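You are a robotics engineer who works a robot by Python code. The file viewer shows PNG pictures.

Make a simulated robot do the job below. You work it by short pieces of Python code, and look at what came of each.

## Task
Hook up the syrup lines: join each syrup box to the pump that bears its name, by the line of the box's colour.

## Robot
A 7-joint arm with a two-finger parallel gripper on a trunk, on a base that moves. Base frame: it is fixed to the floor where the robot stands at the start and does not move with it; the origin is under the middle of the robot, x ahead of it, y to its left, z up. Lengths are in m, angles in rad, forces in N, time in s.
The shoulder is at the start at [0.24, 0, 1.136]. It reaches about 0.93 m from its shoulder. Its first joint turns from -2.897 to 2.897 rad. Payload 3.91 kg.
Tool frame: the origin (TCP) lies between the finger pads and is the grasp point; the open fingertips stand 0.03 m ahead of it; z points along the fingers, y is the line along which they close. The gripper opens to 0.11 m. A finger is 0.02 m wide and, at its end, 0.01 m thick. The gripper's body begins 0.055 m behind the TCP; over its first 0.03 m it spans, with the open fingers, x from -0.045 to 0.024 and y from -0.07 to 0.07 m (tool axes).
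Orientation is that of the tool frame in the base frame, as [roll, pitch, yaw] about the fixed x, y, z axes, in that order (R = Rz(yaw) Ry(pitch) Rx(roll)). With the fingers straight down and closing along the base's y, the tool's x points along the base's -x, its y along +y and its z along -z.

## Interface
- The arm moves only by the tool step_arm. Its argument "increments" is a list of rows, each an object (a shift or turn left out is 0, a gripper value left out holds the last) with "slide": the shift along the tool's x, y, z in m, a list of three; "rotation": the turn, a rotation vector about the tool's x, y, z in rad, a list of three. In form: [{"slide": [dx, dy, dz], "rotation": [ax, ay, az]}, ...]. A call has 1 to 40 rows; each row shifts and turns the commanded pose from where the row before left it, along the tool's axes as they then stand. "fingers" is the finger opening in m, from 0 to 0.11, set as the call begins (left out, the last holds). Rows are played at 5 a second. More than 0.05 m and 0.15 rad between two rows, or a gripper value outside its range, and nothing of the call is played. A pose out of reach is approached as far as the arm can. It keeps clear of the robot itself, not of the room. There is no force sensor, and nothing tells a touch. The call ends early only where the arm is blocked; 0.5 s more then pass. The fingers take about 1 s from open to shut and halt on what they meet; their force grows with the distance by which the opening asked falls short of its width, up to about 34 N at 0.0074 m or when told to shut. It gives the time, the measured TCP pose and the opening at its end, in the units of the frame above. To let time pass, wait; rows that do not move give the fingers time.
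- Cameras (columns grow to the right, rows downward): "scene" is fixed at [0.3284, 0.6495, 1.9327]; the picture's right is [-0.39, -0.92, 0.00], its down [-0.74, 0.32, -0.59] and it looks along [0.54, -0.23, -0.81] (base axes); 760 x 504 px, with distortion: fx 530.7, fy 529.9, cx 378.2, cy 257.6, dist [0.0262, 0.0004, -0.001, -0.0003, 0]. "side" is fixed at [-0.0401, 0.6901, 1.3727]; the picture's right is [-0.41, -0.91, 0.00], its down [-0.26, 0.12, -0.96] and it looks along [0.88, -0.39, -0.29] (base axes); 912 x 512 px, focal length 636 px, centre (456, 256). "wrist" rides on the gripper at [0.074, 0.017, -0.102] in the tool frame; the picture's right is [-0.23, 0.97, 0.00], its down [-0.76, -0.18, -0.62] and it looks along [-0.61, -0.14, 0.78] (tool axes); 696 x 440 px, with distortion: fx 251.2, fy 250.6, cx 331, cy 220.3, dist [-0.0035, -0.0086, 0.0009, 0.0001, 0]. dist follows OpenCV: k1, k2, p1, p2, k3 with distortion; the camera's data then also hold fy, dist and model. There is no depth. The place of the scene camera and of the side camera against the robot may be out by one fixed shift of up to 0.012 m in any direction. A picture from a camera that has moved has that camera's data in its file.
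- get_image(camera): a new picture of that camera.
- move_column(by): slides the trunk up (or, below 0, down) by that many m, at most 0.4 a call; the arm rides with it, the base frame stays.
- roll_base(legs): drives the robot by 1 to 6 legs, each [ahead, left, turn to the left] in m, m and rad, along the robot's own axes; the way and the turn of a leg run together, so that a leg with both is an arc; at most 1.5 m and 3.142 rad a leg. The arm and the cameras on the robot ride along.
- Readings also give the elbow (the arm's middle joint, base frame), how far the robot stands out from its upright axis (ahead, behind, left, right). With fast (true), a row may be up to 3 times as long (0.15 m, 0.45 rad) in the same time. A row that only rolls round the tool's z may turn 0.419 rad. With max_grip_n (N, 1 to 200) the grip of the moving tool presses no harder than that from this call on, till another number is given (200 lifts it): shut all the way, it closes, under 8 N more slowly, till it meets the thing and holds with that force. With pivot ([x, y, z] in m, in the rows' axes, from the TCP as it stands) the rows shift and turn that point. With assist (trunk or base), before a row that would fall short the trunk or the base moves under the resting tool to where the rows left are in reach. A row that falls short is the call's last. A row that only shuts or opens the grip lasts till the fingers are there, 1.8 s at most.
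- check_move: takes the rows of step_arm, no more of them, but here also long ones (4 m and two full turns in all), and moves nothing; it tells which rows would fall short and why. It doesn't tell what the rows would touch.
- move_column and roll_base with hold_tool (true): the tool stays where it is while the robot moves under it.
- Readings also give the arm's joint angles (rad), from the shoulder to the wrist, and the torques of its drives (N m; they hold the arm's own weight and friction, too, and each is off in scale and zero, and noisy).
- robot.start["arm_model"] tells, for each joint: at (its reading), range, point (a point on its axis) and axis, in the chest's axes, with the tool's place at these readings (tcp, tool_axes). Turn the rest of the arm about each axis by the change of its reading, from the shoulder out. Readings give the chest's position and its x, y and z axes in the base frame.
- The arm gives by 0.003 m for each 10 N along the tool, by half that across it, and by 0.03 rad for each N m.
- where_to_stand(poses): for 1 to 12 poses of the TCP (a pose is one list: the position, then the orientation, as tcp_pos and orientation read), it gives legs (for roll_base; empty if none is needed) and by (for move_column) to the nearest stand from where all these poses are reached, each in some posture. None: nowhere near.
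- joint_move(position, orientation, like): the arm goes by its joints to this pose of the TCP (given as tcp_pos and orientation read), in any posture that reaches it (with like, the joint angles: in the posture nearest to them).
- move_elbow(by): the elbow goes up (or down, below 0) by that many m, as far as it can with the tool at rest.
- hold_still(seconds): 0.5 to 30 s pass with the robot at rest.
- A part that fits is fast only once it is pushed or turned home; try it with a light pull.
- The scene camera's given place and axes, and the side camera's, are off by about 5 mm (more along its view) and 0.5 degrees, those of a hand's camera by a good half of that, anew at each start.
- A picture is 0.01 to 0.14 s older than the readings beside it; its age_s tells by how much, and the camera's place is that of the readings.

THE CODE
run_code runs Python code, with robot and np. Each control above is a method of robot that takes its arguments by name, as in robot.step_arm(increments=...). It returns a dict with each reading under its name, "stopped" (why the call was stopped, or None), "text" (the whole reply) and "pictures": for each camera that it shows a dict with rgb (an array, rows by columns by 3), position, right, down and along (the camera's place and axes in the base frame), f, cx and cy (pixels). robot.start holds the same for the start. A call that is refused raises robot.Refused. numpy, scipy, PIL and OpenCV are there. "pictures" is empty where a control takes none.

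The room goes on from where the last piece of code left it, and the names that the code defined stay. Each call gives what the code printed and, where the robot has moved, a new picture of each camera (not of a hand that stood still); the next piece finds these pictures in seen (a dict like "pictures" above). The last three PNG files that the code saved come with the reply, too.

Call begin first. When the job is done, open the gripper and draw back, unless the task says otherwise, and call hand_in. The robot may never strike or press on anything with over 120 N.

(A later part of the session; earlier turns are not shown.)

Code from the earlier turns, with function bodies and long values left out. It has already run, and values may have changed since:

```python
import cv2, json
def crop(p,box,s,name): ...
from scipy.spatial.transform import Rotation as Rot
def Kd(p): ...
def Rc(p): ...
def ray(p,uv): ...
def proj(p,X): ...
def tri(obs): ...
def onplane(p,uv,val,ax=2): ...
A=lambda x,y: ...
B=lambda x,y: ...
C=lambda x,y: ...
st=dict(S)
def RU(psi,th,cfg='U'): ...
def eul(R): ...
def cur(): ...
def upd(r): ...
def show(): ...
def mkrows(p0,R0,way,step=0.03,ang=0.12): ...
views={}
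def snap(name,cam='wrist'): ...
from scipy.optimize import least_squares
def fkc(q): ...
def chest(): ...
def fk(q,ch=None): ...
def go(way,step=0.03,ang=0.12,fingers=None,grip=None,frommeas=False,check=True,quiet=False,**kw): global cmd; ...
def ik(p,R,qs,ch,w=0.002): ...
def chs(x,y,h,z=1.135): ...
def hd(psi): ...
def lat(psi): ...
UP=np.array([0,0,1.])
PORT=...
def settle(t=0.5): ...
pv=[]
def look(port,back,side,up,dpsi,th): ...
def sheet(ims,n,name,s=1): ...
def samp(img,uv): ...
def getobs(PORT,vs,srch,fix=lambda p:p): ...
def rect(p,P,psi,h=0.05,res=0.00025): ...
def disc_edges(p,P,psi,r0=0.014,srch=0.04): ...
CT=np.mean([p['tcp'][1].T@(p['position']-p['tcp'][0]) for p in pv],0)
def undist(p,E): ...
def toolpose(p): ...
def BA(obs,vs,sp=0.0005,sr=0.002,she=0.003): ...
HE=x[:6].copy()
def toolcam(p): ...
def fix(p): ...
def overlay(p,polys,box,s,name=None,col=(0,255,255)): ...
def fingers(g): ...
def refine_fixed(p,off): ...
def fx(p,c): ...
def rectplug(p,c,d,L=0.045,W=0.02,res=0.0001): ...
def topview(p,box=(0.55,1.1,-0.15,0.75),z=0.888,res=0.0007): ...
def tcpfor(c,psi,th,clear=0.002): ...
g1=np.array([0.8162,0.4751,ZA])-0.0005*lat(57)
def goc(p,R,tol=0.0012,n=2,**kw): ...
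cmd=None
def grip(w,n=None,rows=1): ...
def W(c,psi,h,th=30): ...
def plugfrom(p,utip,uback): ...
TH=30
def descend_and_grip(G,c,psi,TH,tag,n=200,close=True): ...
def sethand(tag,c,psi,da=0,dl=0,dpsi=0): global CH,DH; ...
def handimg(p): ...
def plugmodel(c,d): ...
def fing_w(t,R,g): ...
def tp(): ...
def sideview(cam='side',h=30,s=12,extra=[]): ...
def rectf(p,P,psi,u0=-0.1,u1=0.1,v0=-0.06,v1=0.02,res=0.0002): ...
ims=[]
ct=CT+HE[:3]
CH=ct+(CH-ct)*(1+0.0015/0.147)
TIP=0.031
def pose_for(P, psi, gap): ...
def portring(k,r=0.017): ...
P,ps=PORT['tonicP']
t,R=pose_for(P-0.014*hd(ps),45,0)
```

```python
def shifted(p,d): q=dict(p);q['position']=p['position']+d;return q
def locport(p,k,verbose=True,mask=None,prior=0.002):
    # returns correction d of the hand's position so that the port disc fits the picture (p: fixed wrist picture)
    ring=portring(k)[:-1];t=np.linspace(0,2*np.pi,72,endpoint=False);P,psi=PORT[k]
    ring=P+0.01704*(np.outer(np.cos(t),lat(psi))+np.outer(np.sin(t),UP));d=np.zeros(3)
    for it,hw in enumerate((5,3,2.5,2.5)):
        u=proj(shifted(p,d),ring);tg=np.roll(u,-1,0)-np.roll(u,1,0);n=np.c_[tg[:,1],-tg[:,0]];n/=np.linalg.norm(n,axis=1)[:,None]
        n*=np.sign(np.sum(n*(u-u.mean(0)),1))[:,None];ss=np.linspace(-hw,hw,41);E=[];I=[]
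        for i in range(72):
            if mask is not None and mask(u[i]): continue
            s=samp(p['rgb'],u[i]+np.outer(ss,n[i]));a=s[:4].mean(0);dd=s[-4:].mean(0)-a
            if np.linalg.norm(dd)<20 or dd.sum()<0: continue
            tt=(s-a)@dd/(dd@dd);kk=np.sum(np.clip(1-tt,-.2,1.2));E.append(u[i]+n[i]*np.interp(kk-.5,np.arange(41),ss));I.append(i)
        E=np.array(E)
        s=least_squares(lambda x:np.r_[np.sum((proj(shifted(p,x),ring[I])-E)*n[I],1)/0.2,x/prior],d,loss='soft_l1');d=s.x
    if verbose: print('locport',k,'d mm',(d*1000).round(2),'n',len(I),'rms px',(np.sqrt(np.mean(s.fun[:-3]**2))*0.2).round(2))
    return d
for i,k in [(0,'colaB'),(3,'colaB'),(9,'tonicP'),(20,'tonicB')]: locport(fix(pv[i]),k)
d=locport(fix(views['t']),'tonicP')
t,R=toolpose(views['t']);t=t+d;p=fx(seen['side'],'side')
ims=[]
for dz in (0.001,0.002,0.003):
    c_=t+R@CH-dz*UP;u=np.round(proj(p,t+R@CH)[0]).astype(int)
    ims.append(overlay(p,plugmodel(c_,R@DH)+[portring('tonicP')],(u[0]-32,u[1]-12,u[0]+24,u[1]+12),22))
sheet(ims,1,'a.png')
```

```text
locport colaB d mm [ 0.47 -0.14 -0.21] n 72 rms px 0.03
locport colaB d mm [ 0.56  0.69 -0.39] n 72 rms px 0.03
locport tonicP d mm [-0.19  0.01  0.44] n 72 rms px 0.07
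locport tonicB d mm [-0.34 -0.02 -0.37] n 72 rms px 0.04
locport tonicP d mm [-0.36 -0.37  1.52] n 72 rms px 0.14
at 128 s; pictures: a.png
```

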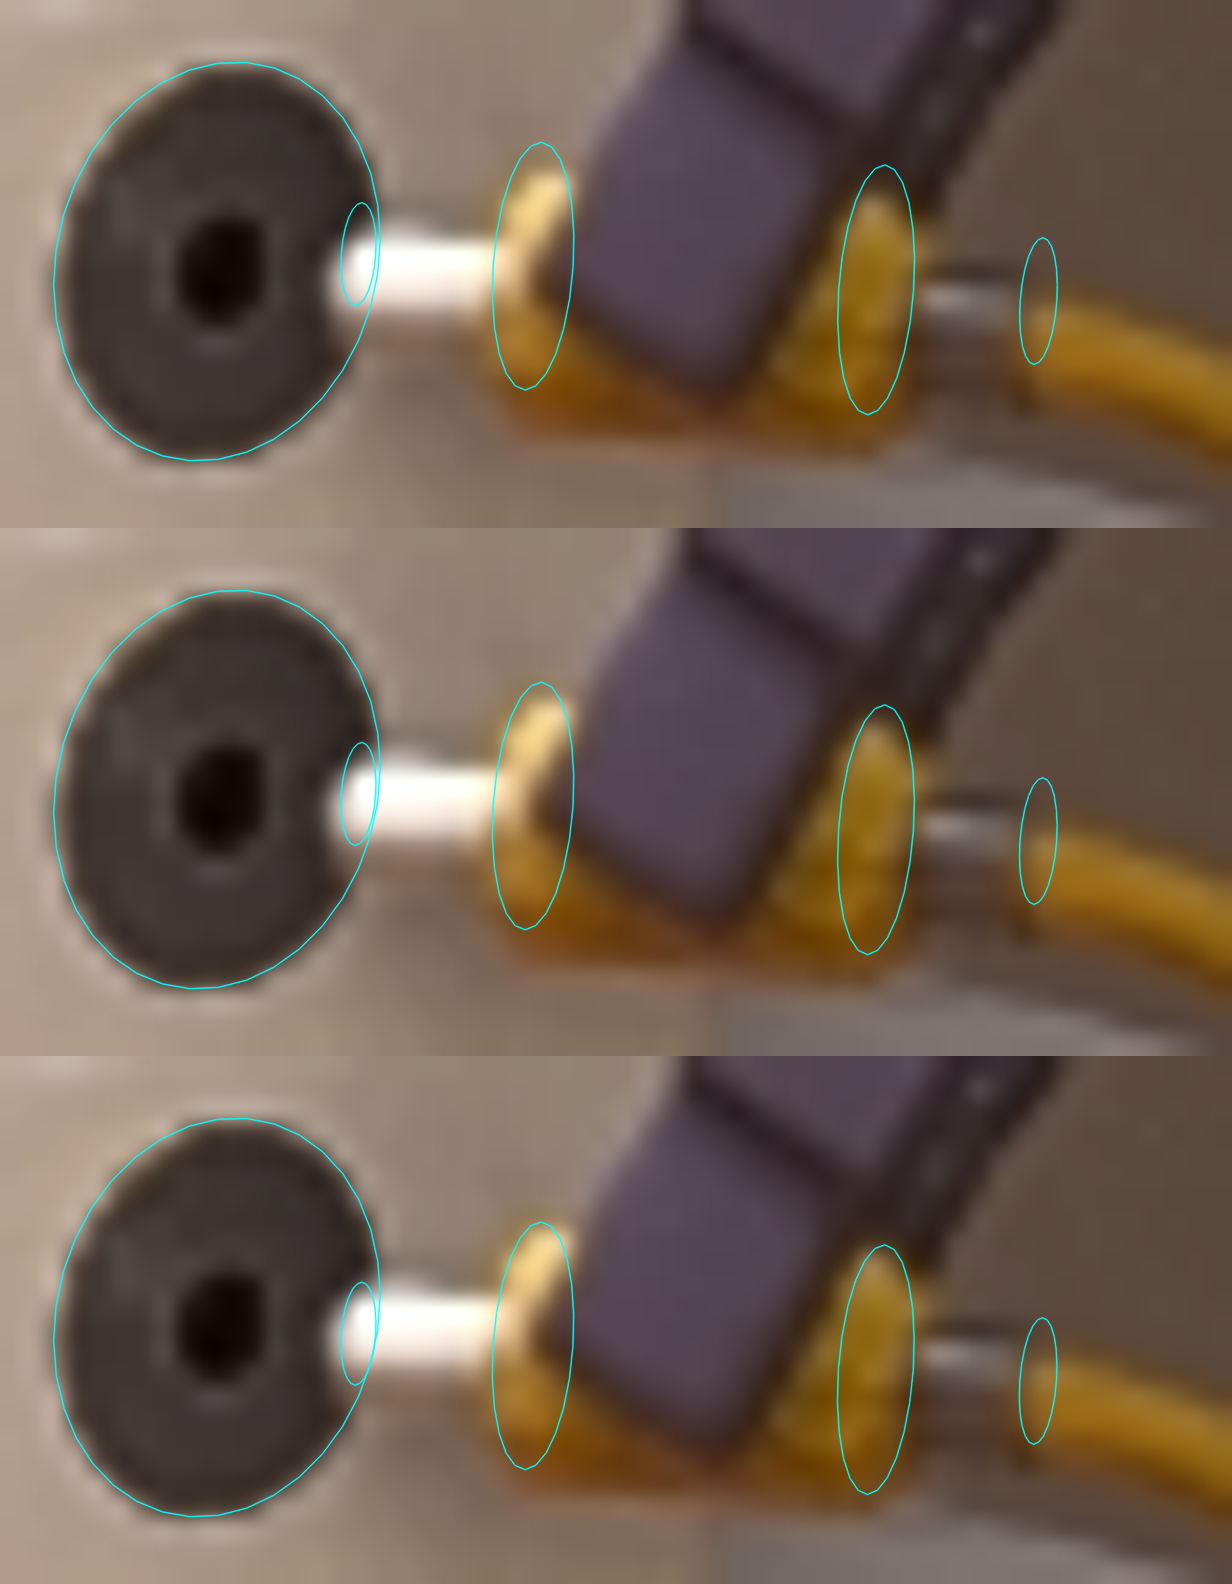

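```python
CH=ct+(CH-ct)*(1+0.0024/0.1485);print(CH);ZT=0.8805;ZA=0.891;TIP=0.0315
P,ps=PORT['tonicB'];t,R=pose_for(P,ps,0.03)
go([([0.90,0.16,1.17],RU(35,TH)),([0.72,0.12,1.15],RU(16,TH)),([0.65,0.02,1.08],RU(16,TH)),(t-0.03*hd(ps)+[0,0,0.04],R),(t,R)],step=0.015);settle(1);show()
p=fix(snap('t'));d=locport(p,'tonicB')
sheet([handimg(views['y2grip']),handimg(p)],2,'a.png')
overlay(p,[portring('tonicB')],(260,50,410,240),5,'b.png');
```

```text
[-0.0008  0.0004  0.0302]
at [ 0.6954 -0.1113  0.9584] err mm [-1.4 -2.8  2.5] rot err [-0.003  0.007 -0.002] gap 0.0206
t 139.3 p [ 0.6953 -0.1114  0.9584] z [ 0.4764  0.1348 -0.8688] x [0.8357 0.2376 0.4951] gap 0.0206 q [1.878, 1.293, -1.264, 1.674, -1.651, 1.405, -0.347] elb [0.2565, -0.0755, 1.0323]
locport tonicB d mm [0.98 0.53 0.78] n 72 rms px 0.06
at 139 s; pictures: scene, wrist, side, a.png, b.png
```

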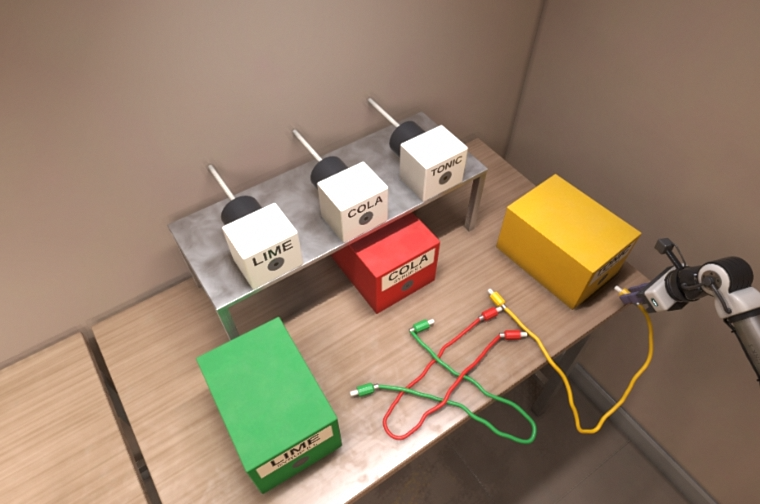

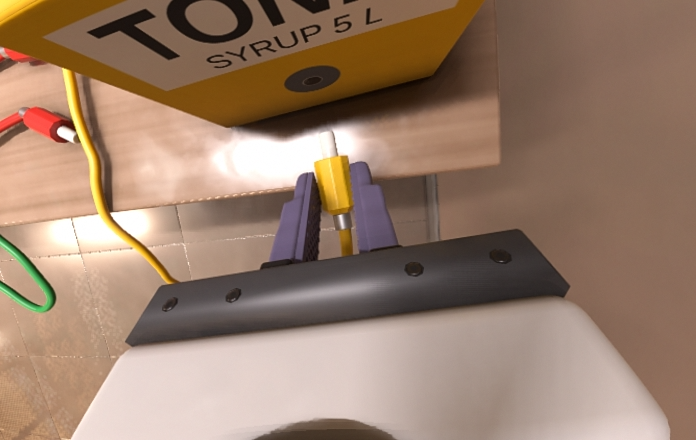

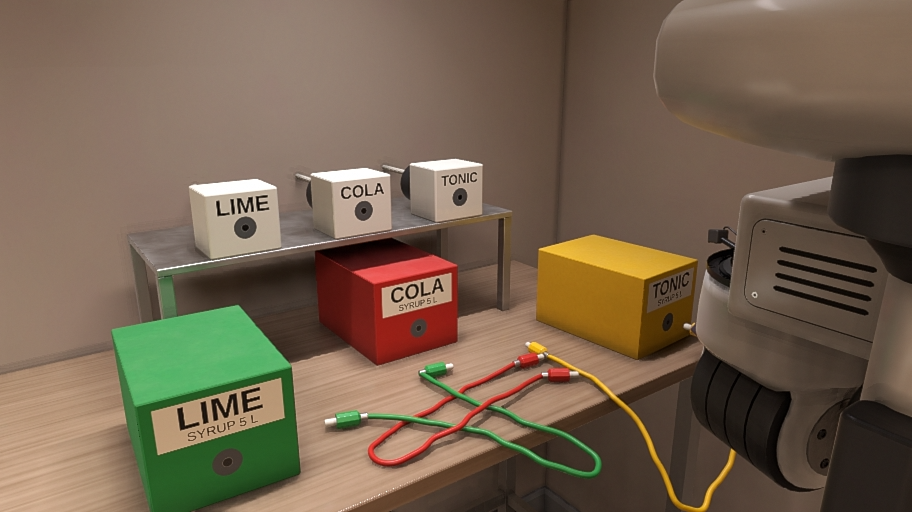

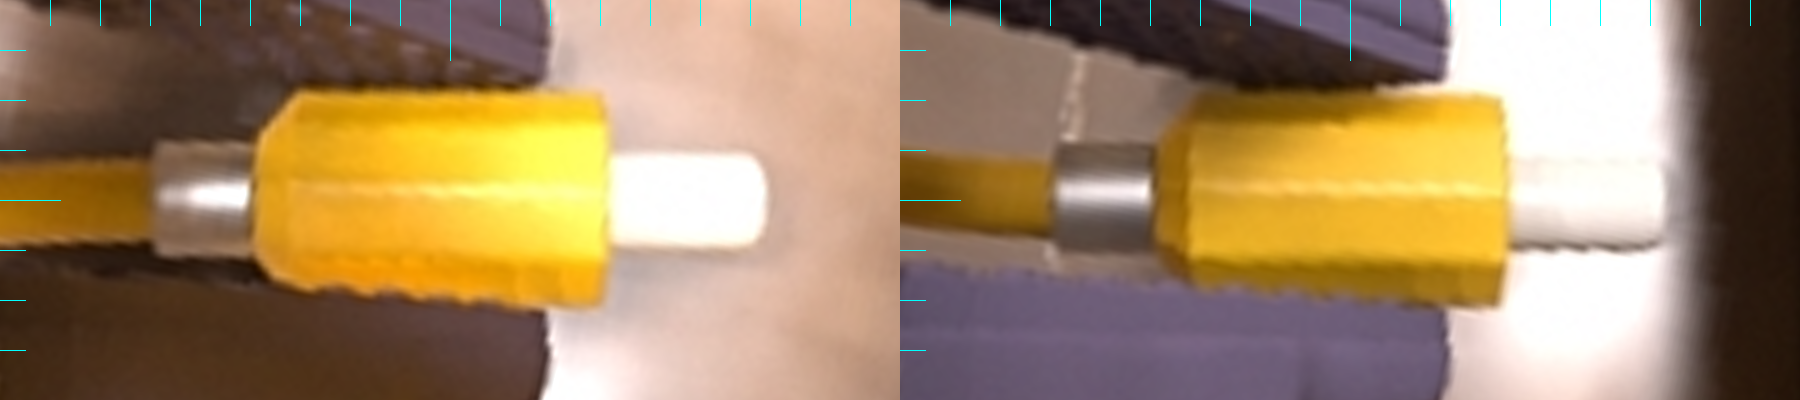

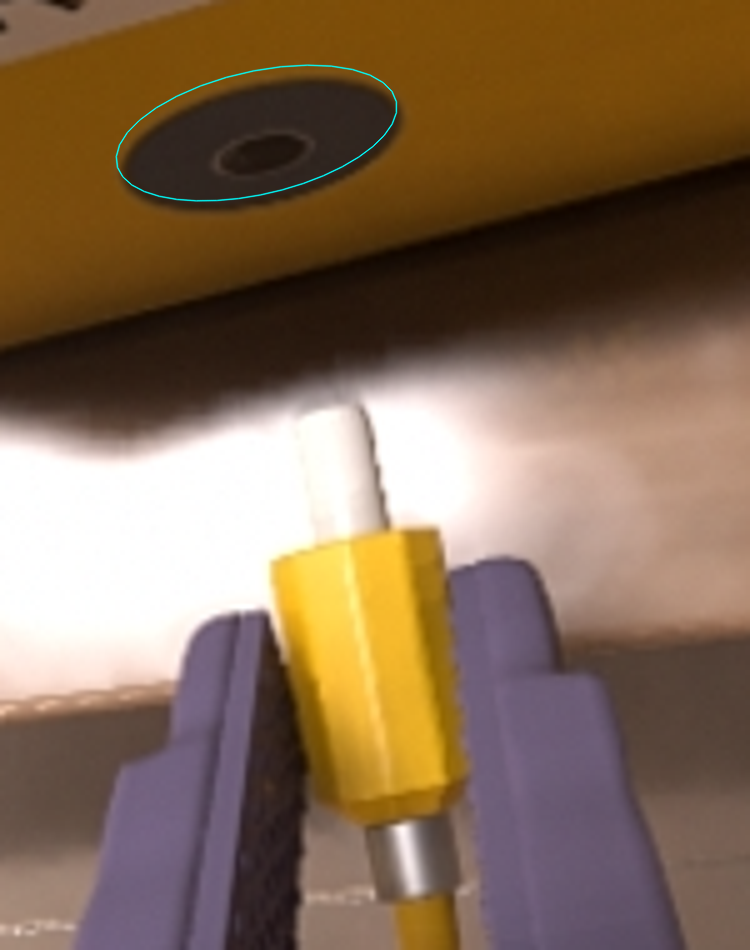

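```python
def tipmask(p):
    tc=toolcam(p);a=proj(tc,CH+(TIP+0.001)*DH)[0];b=proj(tc,CH+0.015*DH)[0];c2=proj(tc,CH-0.015*DH)[0]
    def seg(u,a,b):
        t=np.clip((u-a)@(b-a)/((b-a)@(b-a)),0,1);return np.linalg.norm(u-a-t*(b-a))
    ax=(a-b)/np.linalg.norm(a-b)
    return lambda u:(seg(u,a,b)<11 and (u-a)@ax<3) or (seg(u,b,c2)<21 and (u-b)@ax<4)
def rel(k,vis=True,verbose=True):
    p0=snap('t');p=fix(p0);t,R=toolpose(p0);P,ps=PORT[k];F=np.array([hd(ps),lat(ps),UP])
    d=locport(p,k,False,tipmask(p),prior=0.0006) if vis else np.zeros(3)
    tip=t+R@(CH+TIP*DH);e=F@(tip+d-P);a=F@(R@DH)
    if verbose: print('t',st['time'],'tip(ax,lat,up) mm',(e*1000).round(1),'raw',(F@(tip-P)*1000).round(1),'yaw,pitch deg',np.degrees(a[1:]).round(1),'lag',(F@(t-cmd[0])*1000).round(1))
    return e,F,a
def servo(k,gap,n=3,tol=0.0005,gain=0.9):
    for i in range(n+1):
        e,F,a=rel(k);m=np.array([-gap,0,0])-e
        if (np.abs(m[1:]).max()<tol and abs(m[0])<0.001) or i==n: break
        if m[0]>0.004: m[0]-=0.001
        else: m[0]*=gain
        m[1:]*=gain
        go((cmd[0]+F.T@m,cmd[1]),step=0.006,quiet=True,check=False)
    return e
servo('tonicB',0.012,n=2);servo('tonicB',0.003,n=3)
p=fix(views['t']);overlay(p,[],(270,80,400,200),7,'a.png');
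sheet(sideview(s=11,extra=[portring('tonicB')])+sideview('scene',s=11,extra=[portring('tonicB')]),2,'b.png')
```

```text
t 139.3 tip(ax,lat,up) mm [-31.4  -1.5   3. ] raw [-32.5  -1.7   2.3] yaw,pitch deg [-0.1 -0.4] lag [-2.3 -1.6  2.6]
t 140.7 tip(ax,lat,up) mm [-13.2  -0.7  -1.2] raw [-13.7  -0.9  -1.5] yaw,pitch deg [-0.1 -0.4] lag [-1.8 -2.1  1.6]
t 141.2 tip(ax,lat,up) mm [-12.9  -0.7  -1. ] raw [-13.6  -1.   -0.8] yaw,pitch deg [-0.  -0.4] lag [-2.8 -2.9  1.2]
t 141.2 tip(ax,lat,up) mm [-12.9  -0.7  -1. ] raw [-13.6  -1.   -0.8] yaw,pitch deg [-0.  -0.4] lag [-2.8 -2.9  1.2]
t 142.1 tip(ax,lat,up) mm [-3.2  0.5  0.8] raw [-4.   0.3 -0.1] yaw,pitch deg [-0.1 -0.4] lag [-2.2 -2.2  1. ]
t 142.7 tip(ax,lat,up) mm [-3.1  0.5  0.2] raw [-4.1 -0.2 -0.5] yaw,pitch deg [-0.1 -0.4] lag [-2.5 -2.2  1.3]
at 143 s; pictures: scene, wrist, side, a.png, b.png
```

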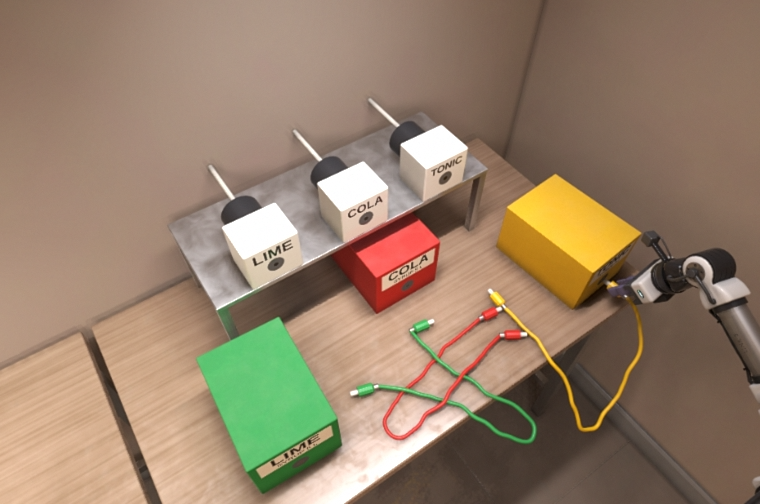

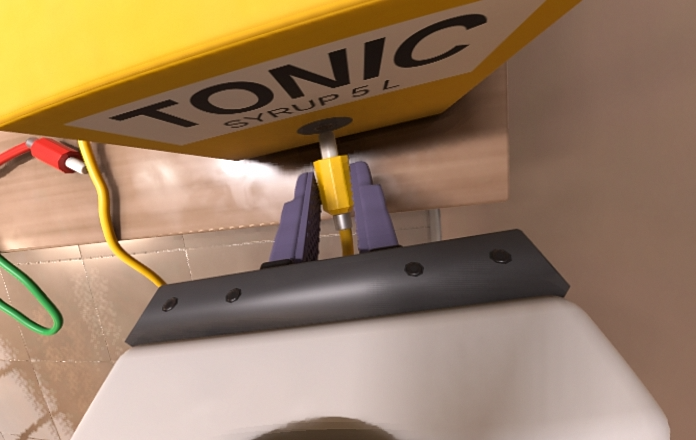

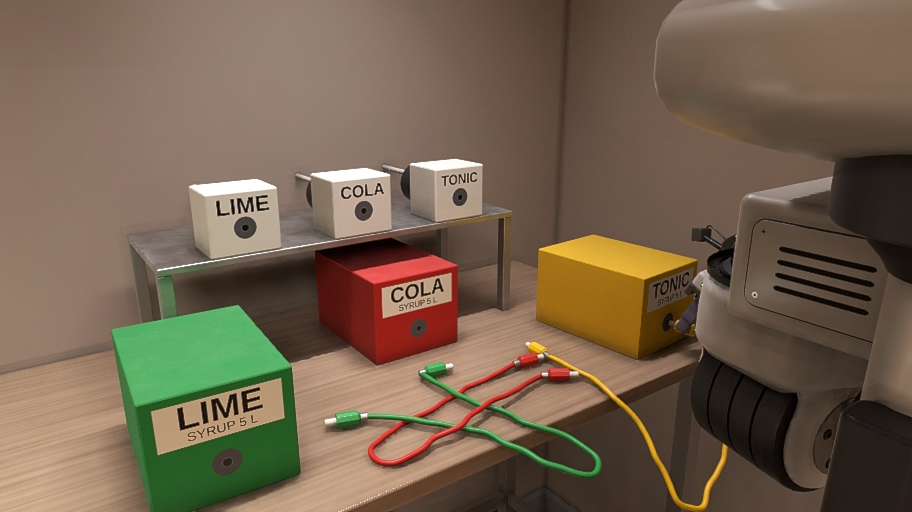

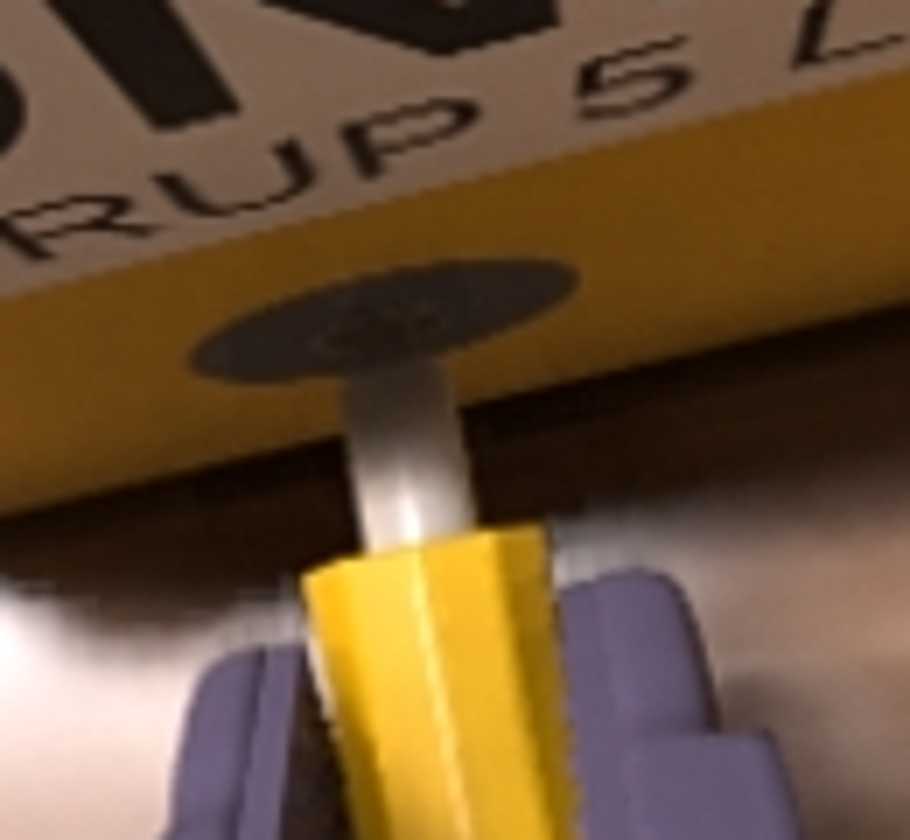

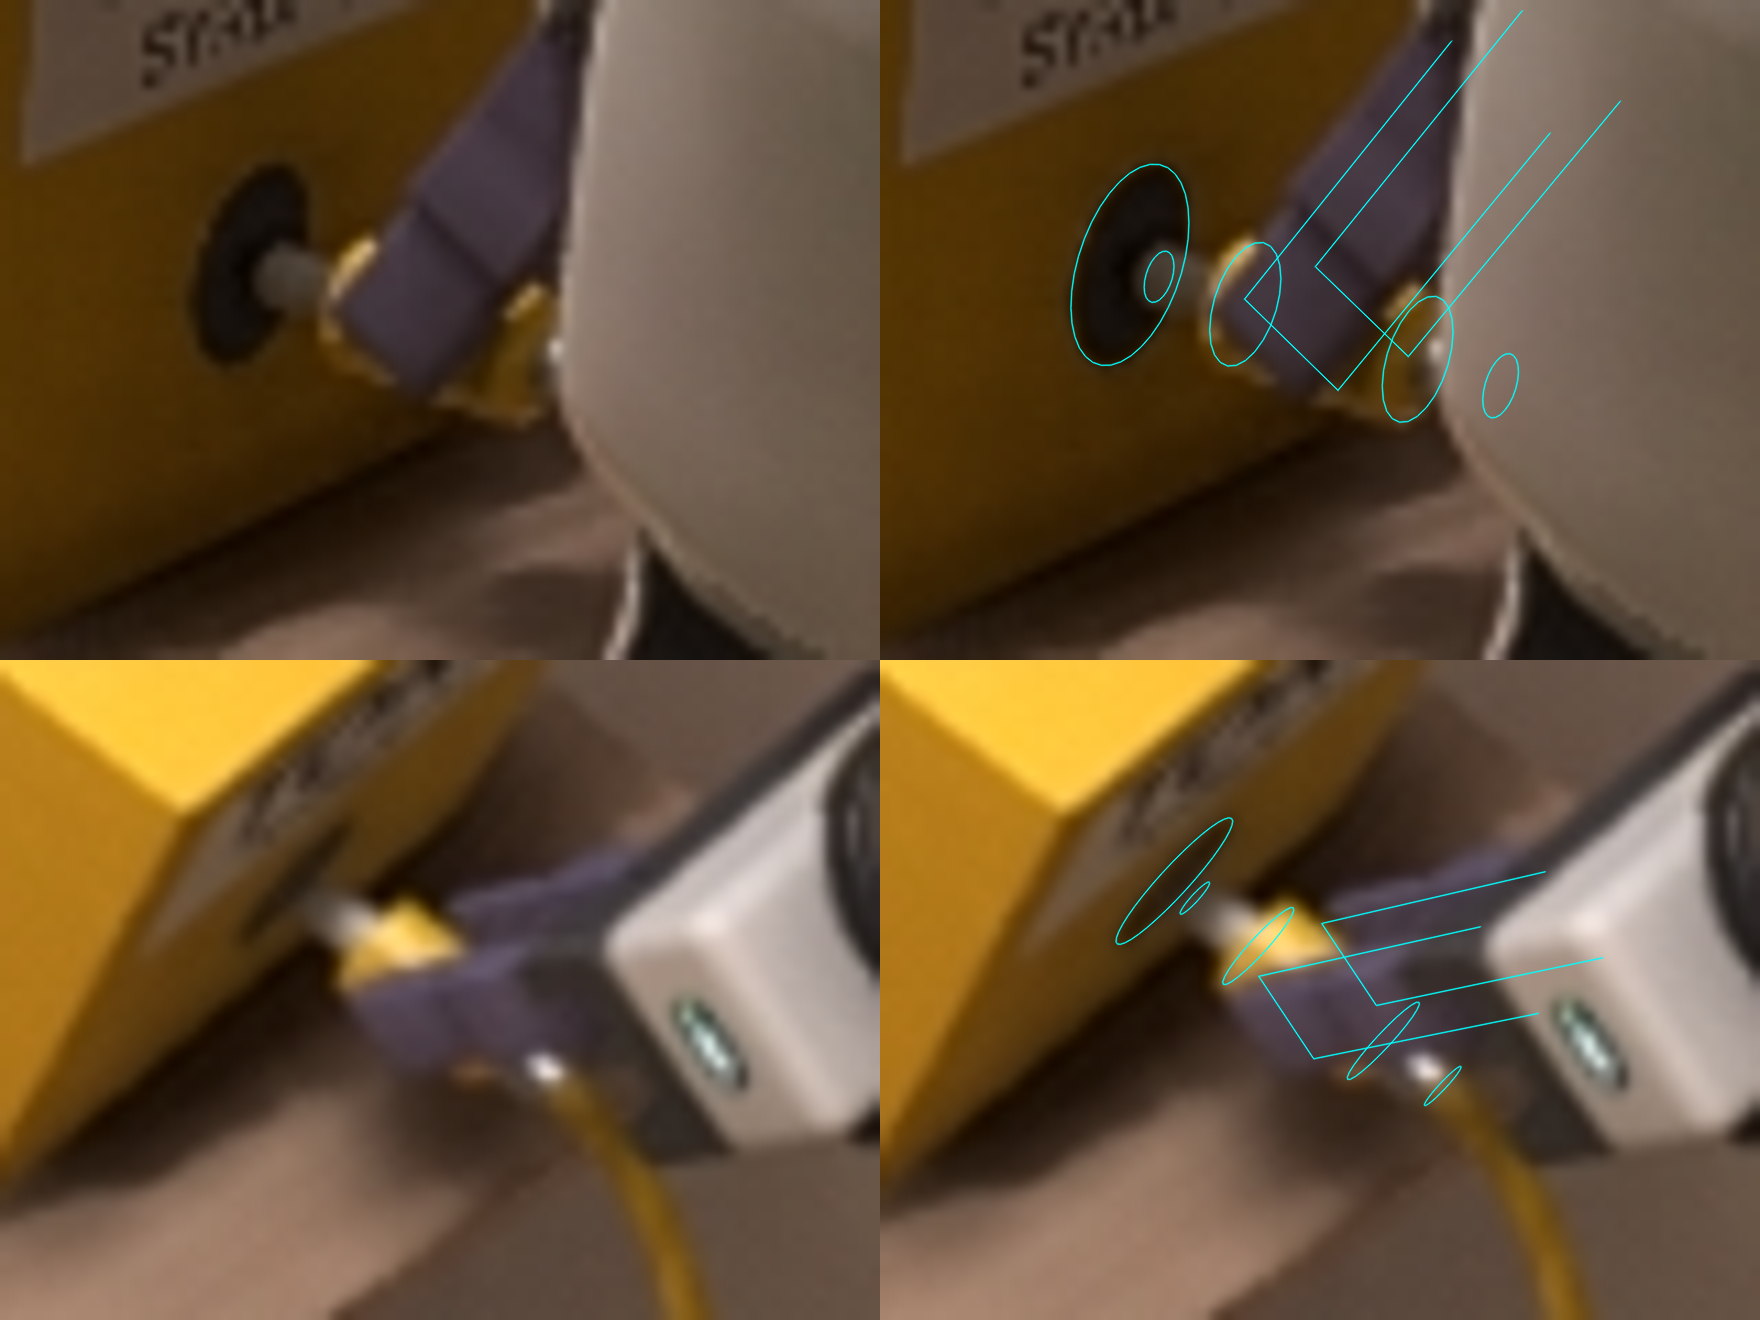

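```python
def adv(k,da,dl=0,du=0,step=0.002):
    P,ps=PORT[k];return go((cmd[0]+da*hd(ps)+dl*lat(ps)+du*UP,cmd[1]),step=step,quiet=True,check=False)
def push(k,steps,maxlag=0.003):
    e0,F,a=rel(k);l0=e0[0]-F[0]@cmd[0];ims=[]
    for s in steps:
        adv(k,s);e,F,a=rel(k);ims.append(overlay(views['t'],[],(275,100,395,240),4))
        lag=-(e[0]-F[0]@cmd[0]-l0);print('   extra lag mm',round(lag*1000,1),st['joint torques'])
        if lag>maxlag: break
    return ims
ims=push('tonicB',[0.003,0.003,0.003,0.003],maxlag=0.0025)
sheet(ims,4,'a.png')
```

```text
t 142.7 tip(ax,lat,up) mm [-3.1  0.4  0.5] raw [-4.1 -0.2 -0.5] yaw,pitch deg [-0.1 -0.4] lag [-2.5 -2.2  1.3]
t 143.4 tip(ax,lat,up) mm [-0.7  0.7  0.6] raw [-0.9 -0.1 -0.2] yaw,pitch deg [-0.1 -0.4] lag [-2.4 -2.   1.6]
   extra lag mm 0.6 [-0.43, 18.59, 8.2, 2.04, 0.31, -0.63, 0.03]
t 144.1 tip(ax,lat,up) mm [2.2 0.9 0.3] raw [2.5 0.4 0.2] yaw,pitch deg [-0.2 -0.4] lag [-1.9 -1.5  1.9]
   extra lag mm 0.6 [-1.07, 18.24, 7.96, 2.46, 0.43, -0.72, 0.06]
t 144.8 tip(ax,lat,up) mm [4.7 0.4 0.3] raw [ 4.3 -0.2  0.7] yaw,pitch deg [-0.1 -0.4] lag [-3.1 -2.2  2.4]
   extra lag mm 1.2 [-1.24, 17.81, 7.05, 2.63, 0.33, -0.83, 0.07]
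t 145.6 tip(ax,lat,up) mm [ 8.3  0.5 -0.9] raw [ 7.7 -0.4 -0. ] yaw,pitch deg [-0.  -0.4] lag [-2.8 -2.4  1.7]
   extra lag mm 0.5 [-2.03, 17.98, 7.52, 1.98, 0.16, -1.26, 0.12]
at 146 s; pictures: scene, wrist, side, a.png
```

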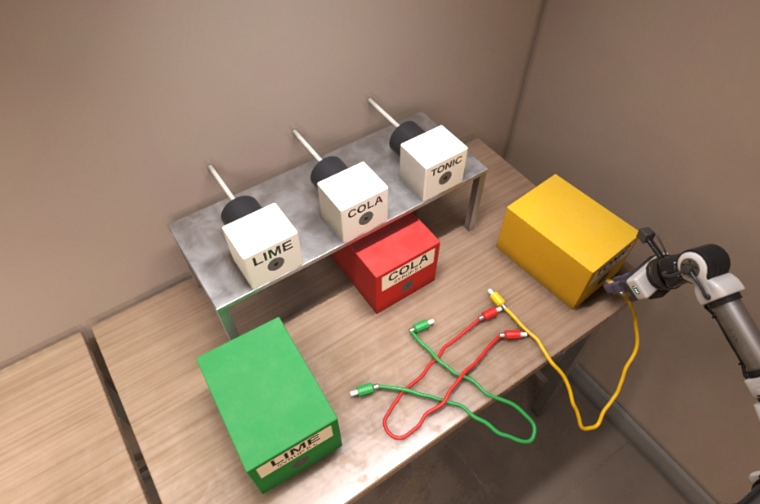

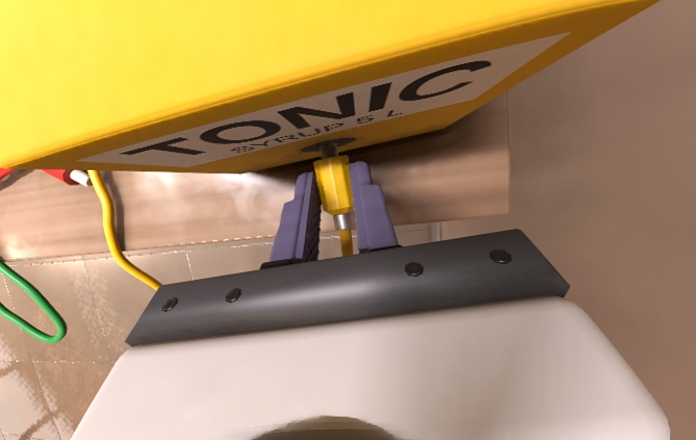

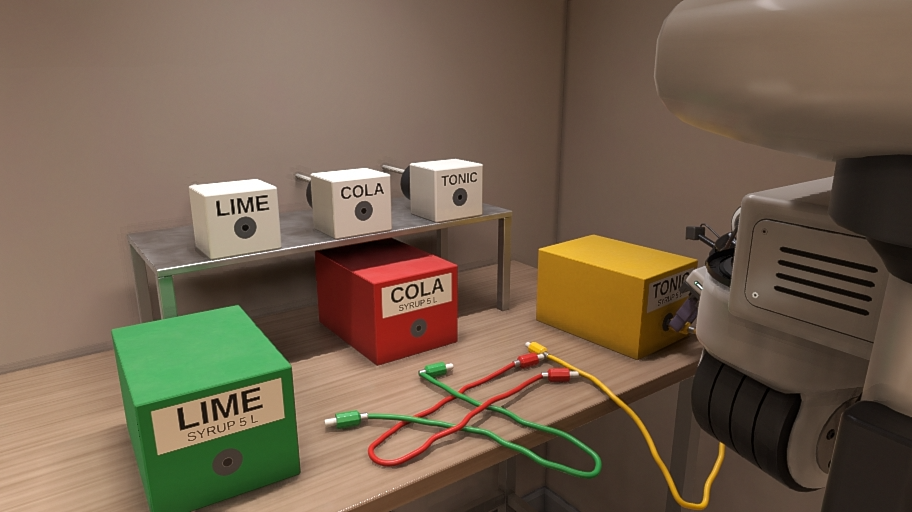

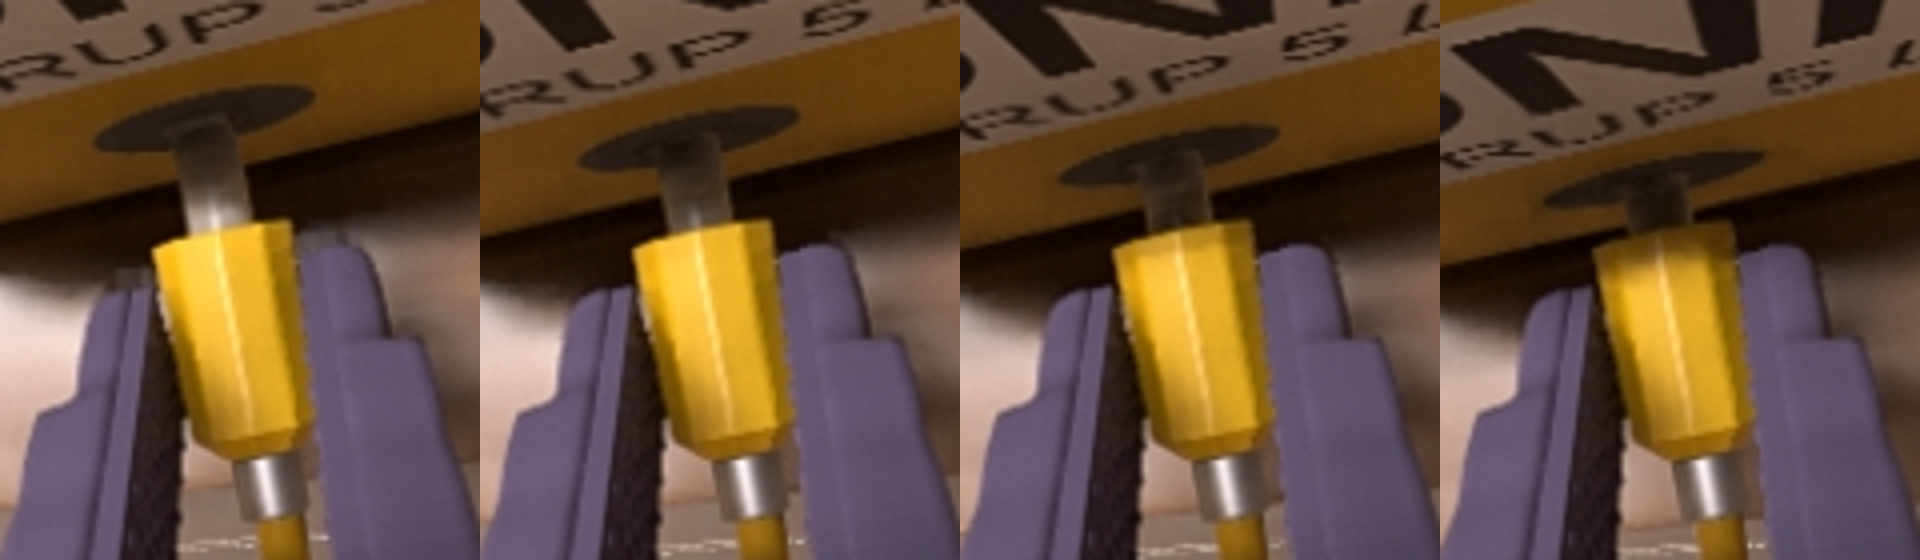

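```python
def jac():
    q=np.array(st['joint angles']);p0,R0,_=fk(q);J=np.zeros((6,7))
    for i in range(7):
        dq=q.copy();dq[i]+=1e-5;p1,R1,_=fk(dq);J[:3,i]=(p1-p0)/1e-5;J[3:,i]=Rot.from_matrix(R1@R0.T).as_rotvec()/1e-5
    return J
def force(tau0,k):
    P,ps=PORT[k];F=np.array([hd(ps),lat(ps),UP]);w=np.array([1,1,1,1,3,3,3.])
    return F@np.linalg.lstsq(jac()[:3].T*w[:,None],(np.array(st['joint torques'])-tau0)*w,rcond=None)[0]
def push(k,steps,maxlag=0.003,maxf=22):
    e0,F,a=rel(k);l0=e0[0]-F[0]@cmd[0];ims=[]
    for s in steps:
        adv(k,s);e,F,a=rel(k);ims.append(overlay(views['t'],[],(275,100,395,240),4))
        lag=-(e[0]-F[0]@cmd[0]-l0);f=force(TAU0,k);print('   extra lag mm',round(lag*1000,1),'force',f.round(1))
        if lag>maxlag or f[0]>maxf: break
    return ims
TAU0=np.array([-0.43,18.59,8.2,2.04,0.31,-0.63,0.03])
ims=push('tonicB',[0.003,0.003,0.002,0.002],maxlag=0.003)
sheet(ims,4,'a.png')
```

```text
t 145.6 tip(ax,lat,up) mm [ 8.4  0.5 -1.1] raw [ 7.7 -0.4 -0. ] yaw,pitch deg [-0.  -0.4] lag [-2.8 -2.4  1.7]
t 146.3 tip(ax,lat,up) mm [10.6  0.4 -4.5] raw [9.9 0.5 1.1] yaw,pitch deg [-0.1 -0.6] lag [-3.5 -1.5  3. ]
   extra lag mm 0.7 force [ 6.3 -1.9 -1.6]
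t 147.0 tip(ax,lat,up) mm [12.1  0.4 -8.1] raw [11.5  0.1 -0. ] yaw,pitch deg [-0.  -0.9] lag [-4.7 -2.   2.2]
   extra lag mm 2.3 force [11.2 -3.1 -1.4]
t 147.6 tip(ax,lat,up) mm [12.8  0.6 -9.9] raw [11.8 -0.2  0.9] yaw,pitch deg [ 0.1 -1.1] lag [-6.3 -2.5  3.2]
   extra lag mm 3.5 force [14.5 -4.9 -0.3]
at 148 s; pictures: scene, wrist, side, a.png
```

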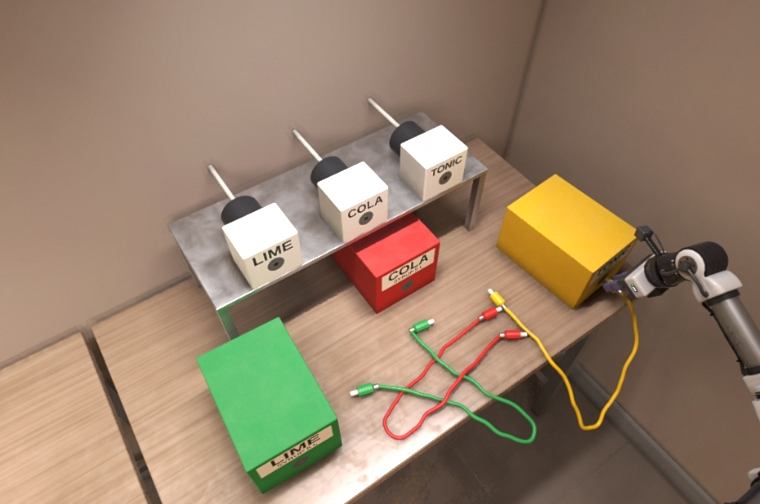

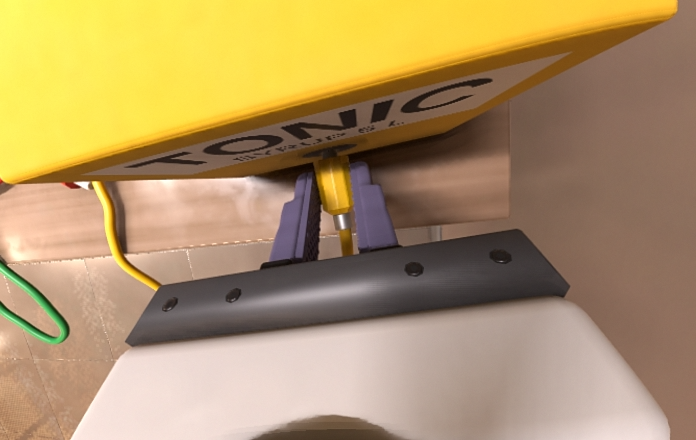

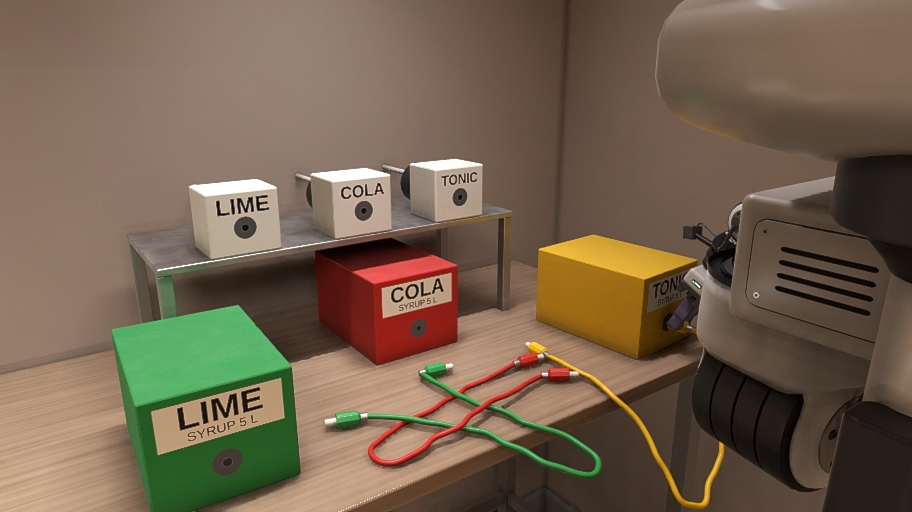

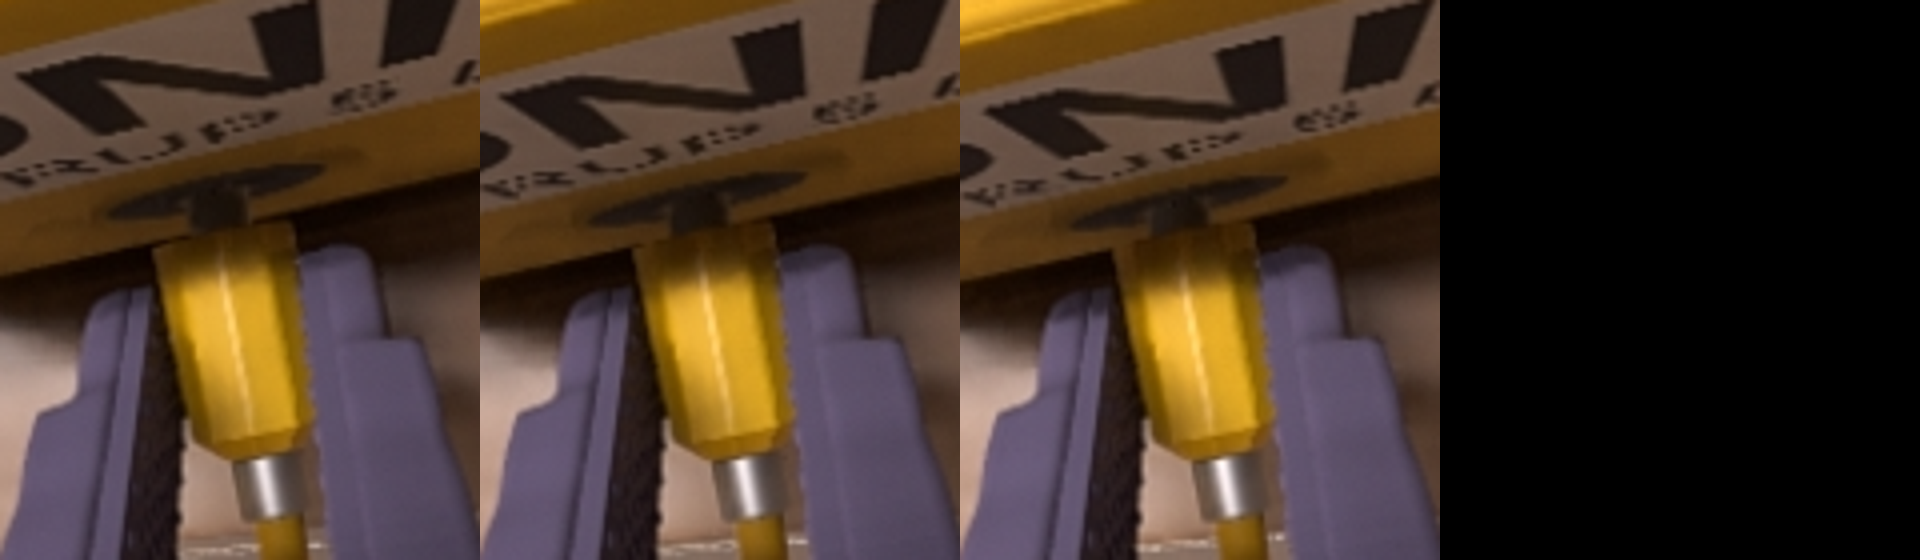

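```python
def push(k,steps,maxlag=0.008,maxf=28):
    ims=[]
    for s in steps:
        adv(k,s);e,F,a=rel(k,vis=False);ims.append(overlay(views['t'],[],(275,100,395,240),4))
        f=force(TAU0,k);print('   force',f.round(1))
        if f[0]>maxf or e[0]>0.0165: break
    return ims
ims=push('tonicB',[0.0015]*4)
sheet(ims,4,'a.png')
```

```text
t 148.0 tip(ax,lat,up) mm [11.8 -0.3 -0.2] raw [11.8 -0.3 -0.2] yaw,pitch deg [-0.  -1.2] lag [-7.7 -2.5  2.2]
   force [16.5 -4.6 -0.9]
t 148.7 tip(ax,lat,up) mm [14.9 -0.1 -0.2] raw [14.9 -0.1 -0.2] yaw,pitch deg [-0.  -1.1] lag [-6.2 -2.1  2.1]
   force [13.7 -3.7 -0.6]
t 149.2 tip(ax,lat,up) mm [15.4 -0.5 -0.5] raw [15.4 -0.5 -0.5] yaw,pitch deg [-0.1 -1.1] lag [-7.2 -2.5  1.8]
   force [13.8 -2.2 -0.6]
t 149.6 tip(ax,lat,up) mm [15.2 -0.4 -0.1] raw [15.2 -0.4 -0.1] yaw,pitch deg [-0.  -1.2] lag [-8.8 -2.6  2.3]
   force [17.7 -3.9 -0. ]
at 150 s; pictures: scene, wrist, side, a.png
```

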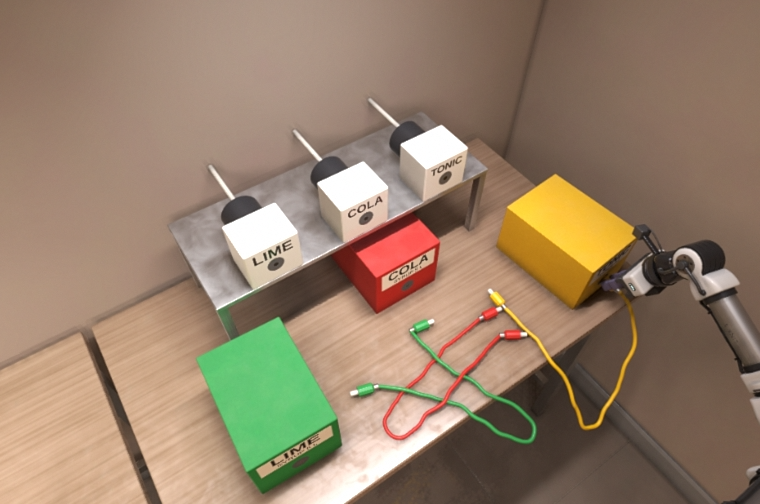

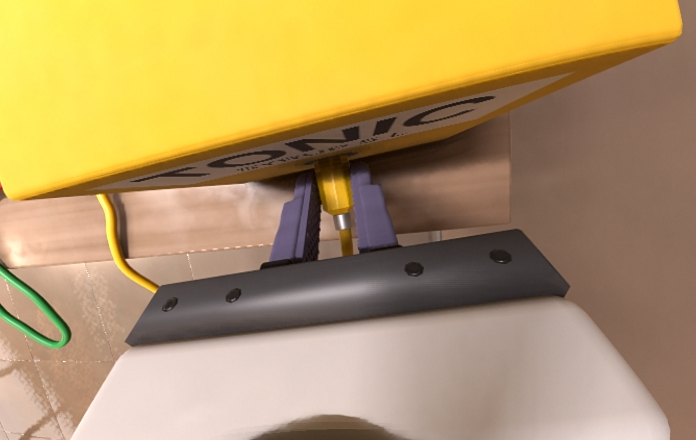

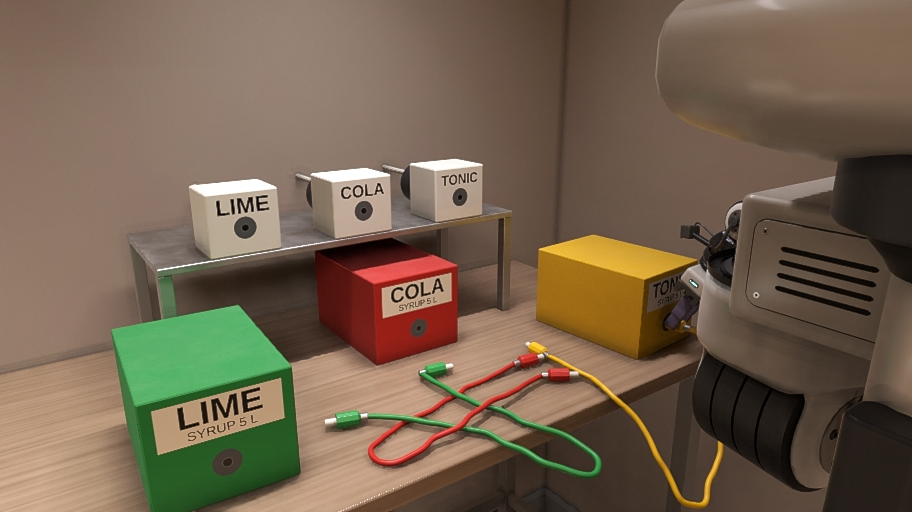

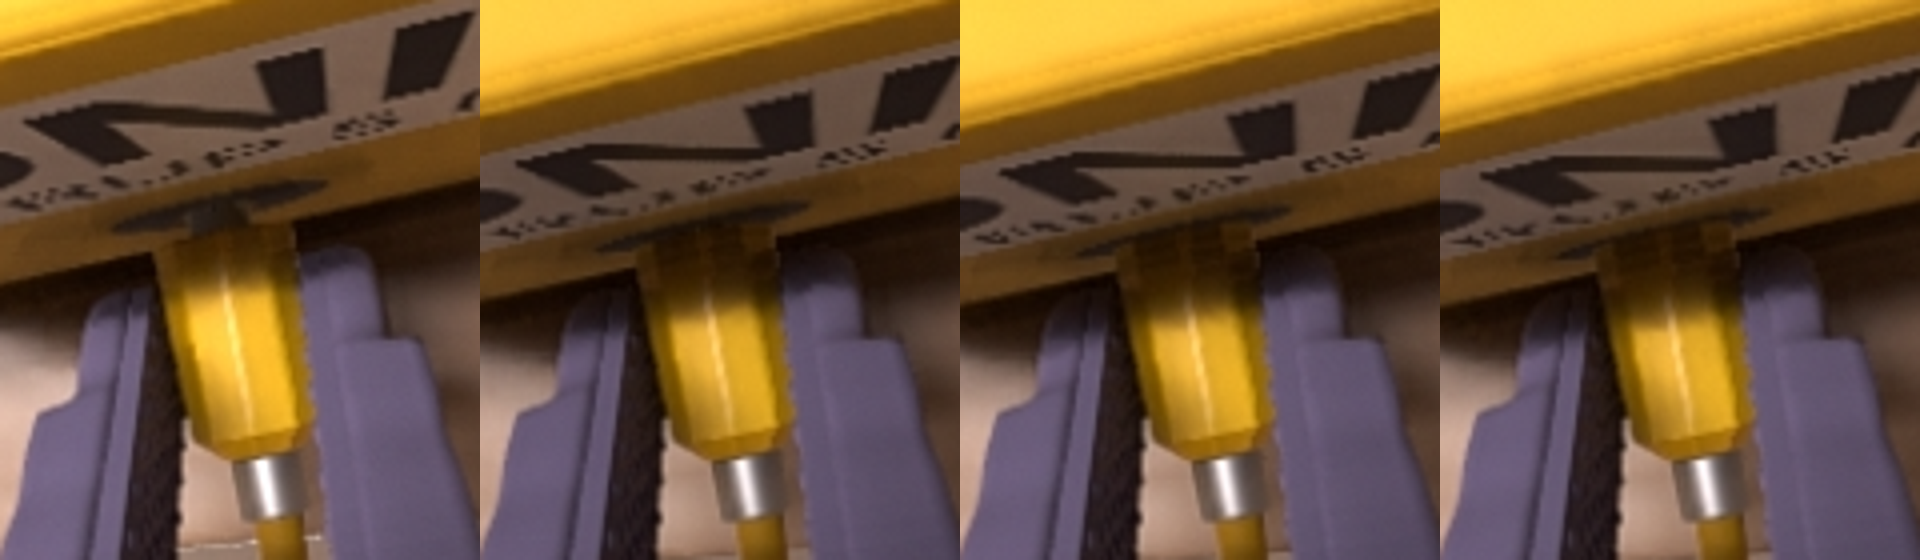

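```python
ims=push('tonicB',[0.0012])
def ease(k,pull=-5,lag0=-0.0025):
    ims=[]
    e,F,a=rel(k,vis=False);lag=F[0]@(toolpose(views['t'])[0]-cmd[0]);adv(k,lag-lag0,step=0.003)
    for i in range(5):
        e,F,a=rel(k,vis=False);f=force(TAU0,k);print('   force',f.round(1));ims.append(overlay(views['t'],[],(275,100,395,240),4))
        if f[0]<pull or e[0]<0.013: break
        adv(k,-0.0015)
    return ims
ims+=ease('tonicB')
sheet(ims,4,'a.png')
```

```text
t 149.8 tip(ax,lat,up) mm [15.6 -0.5 -0.5] raw [15.6 -0.5 -0.5] yaw,pitch deg [ 0.  -1.2] lag [-9.6 -2.6  1.9]
   force [22.  -5.3 -0.6]
t 149.8 tip(ax,lat,up) mm [15.6 -0.5 -0.5] raw [15.6 -0.5 -0.5] yaw,pitch deg [ 0.  -1.2] lag [-9.6 -2.6  1.9]
t 150.6 tip(ax,lat,up) mm [15.9 -0.1 -0.4] raw [15.9 -0.1 -0.4] yaw,pitch deg [ 0.1 -1. ] lag [-2.4 -2.3  1.8]
   force [ 7.  -1.7  0.9]
t 151.0 tip(ax,lat,up) mm [16.  -0.5 -0.2] raw [16.  -0.5 -0.2] yaw,pitch deg [-0.  -0.7] lag [-0.9 -2.5  1.8]
   force [ 3.4 -0.5 -1.3]
t 151.3 tip(ax,lat,up) mm [16.  -0.7 -0.2] raw [16.  -0.7 -0.2] yaw,pitch deg [ 0.  -0.4] lag [ 0.5 -2.7  1.5]
   force [-0.2  0.4 -2. ]
t 151.8 tip(ax,lat,up) mm [16.1 -0.2  0.9] raw [16.1 -0.2  0.9] yaw,pitch deg [-0.1  0.2] lag [ 1.8 -2.   2.2]
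   force [-6.7  3.1 -3.3]
at 152 s; pictures: scene, wrist, side, a.png
```

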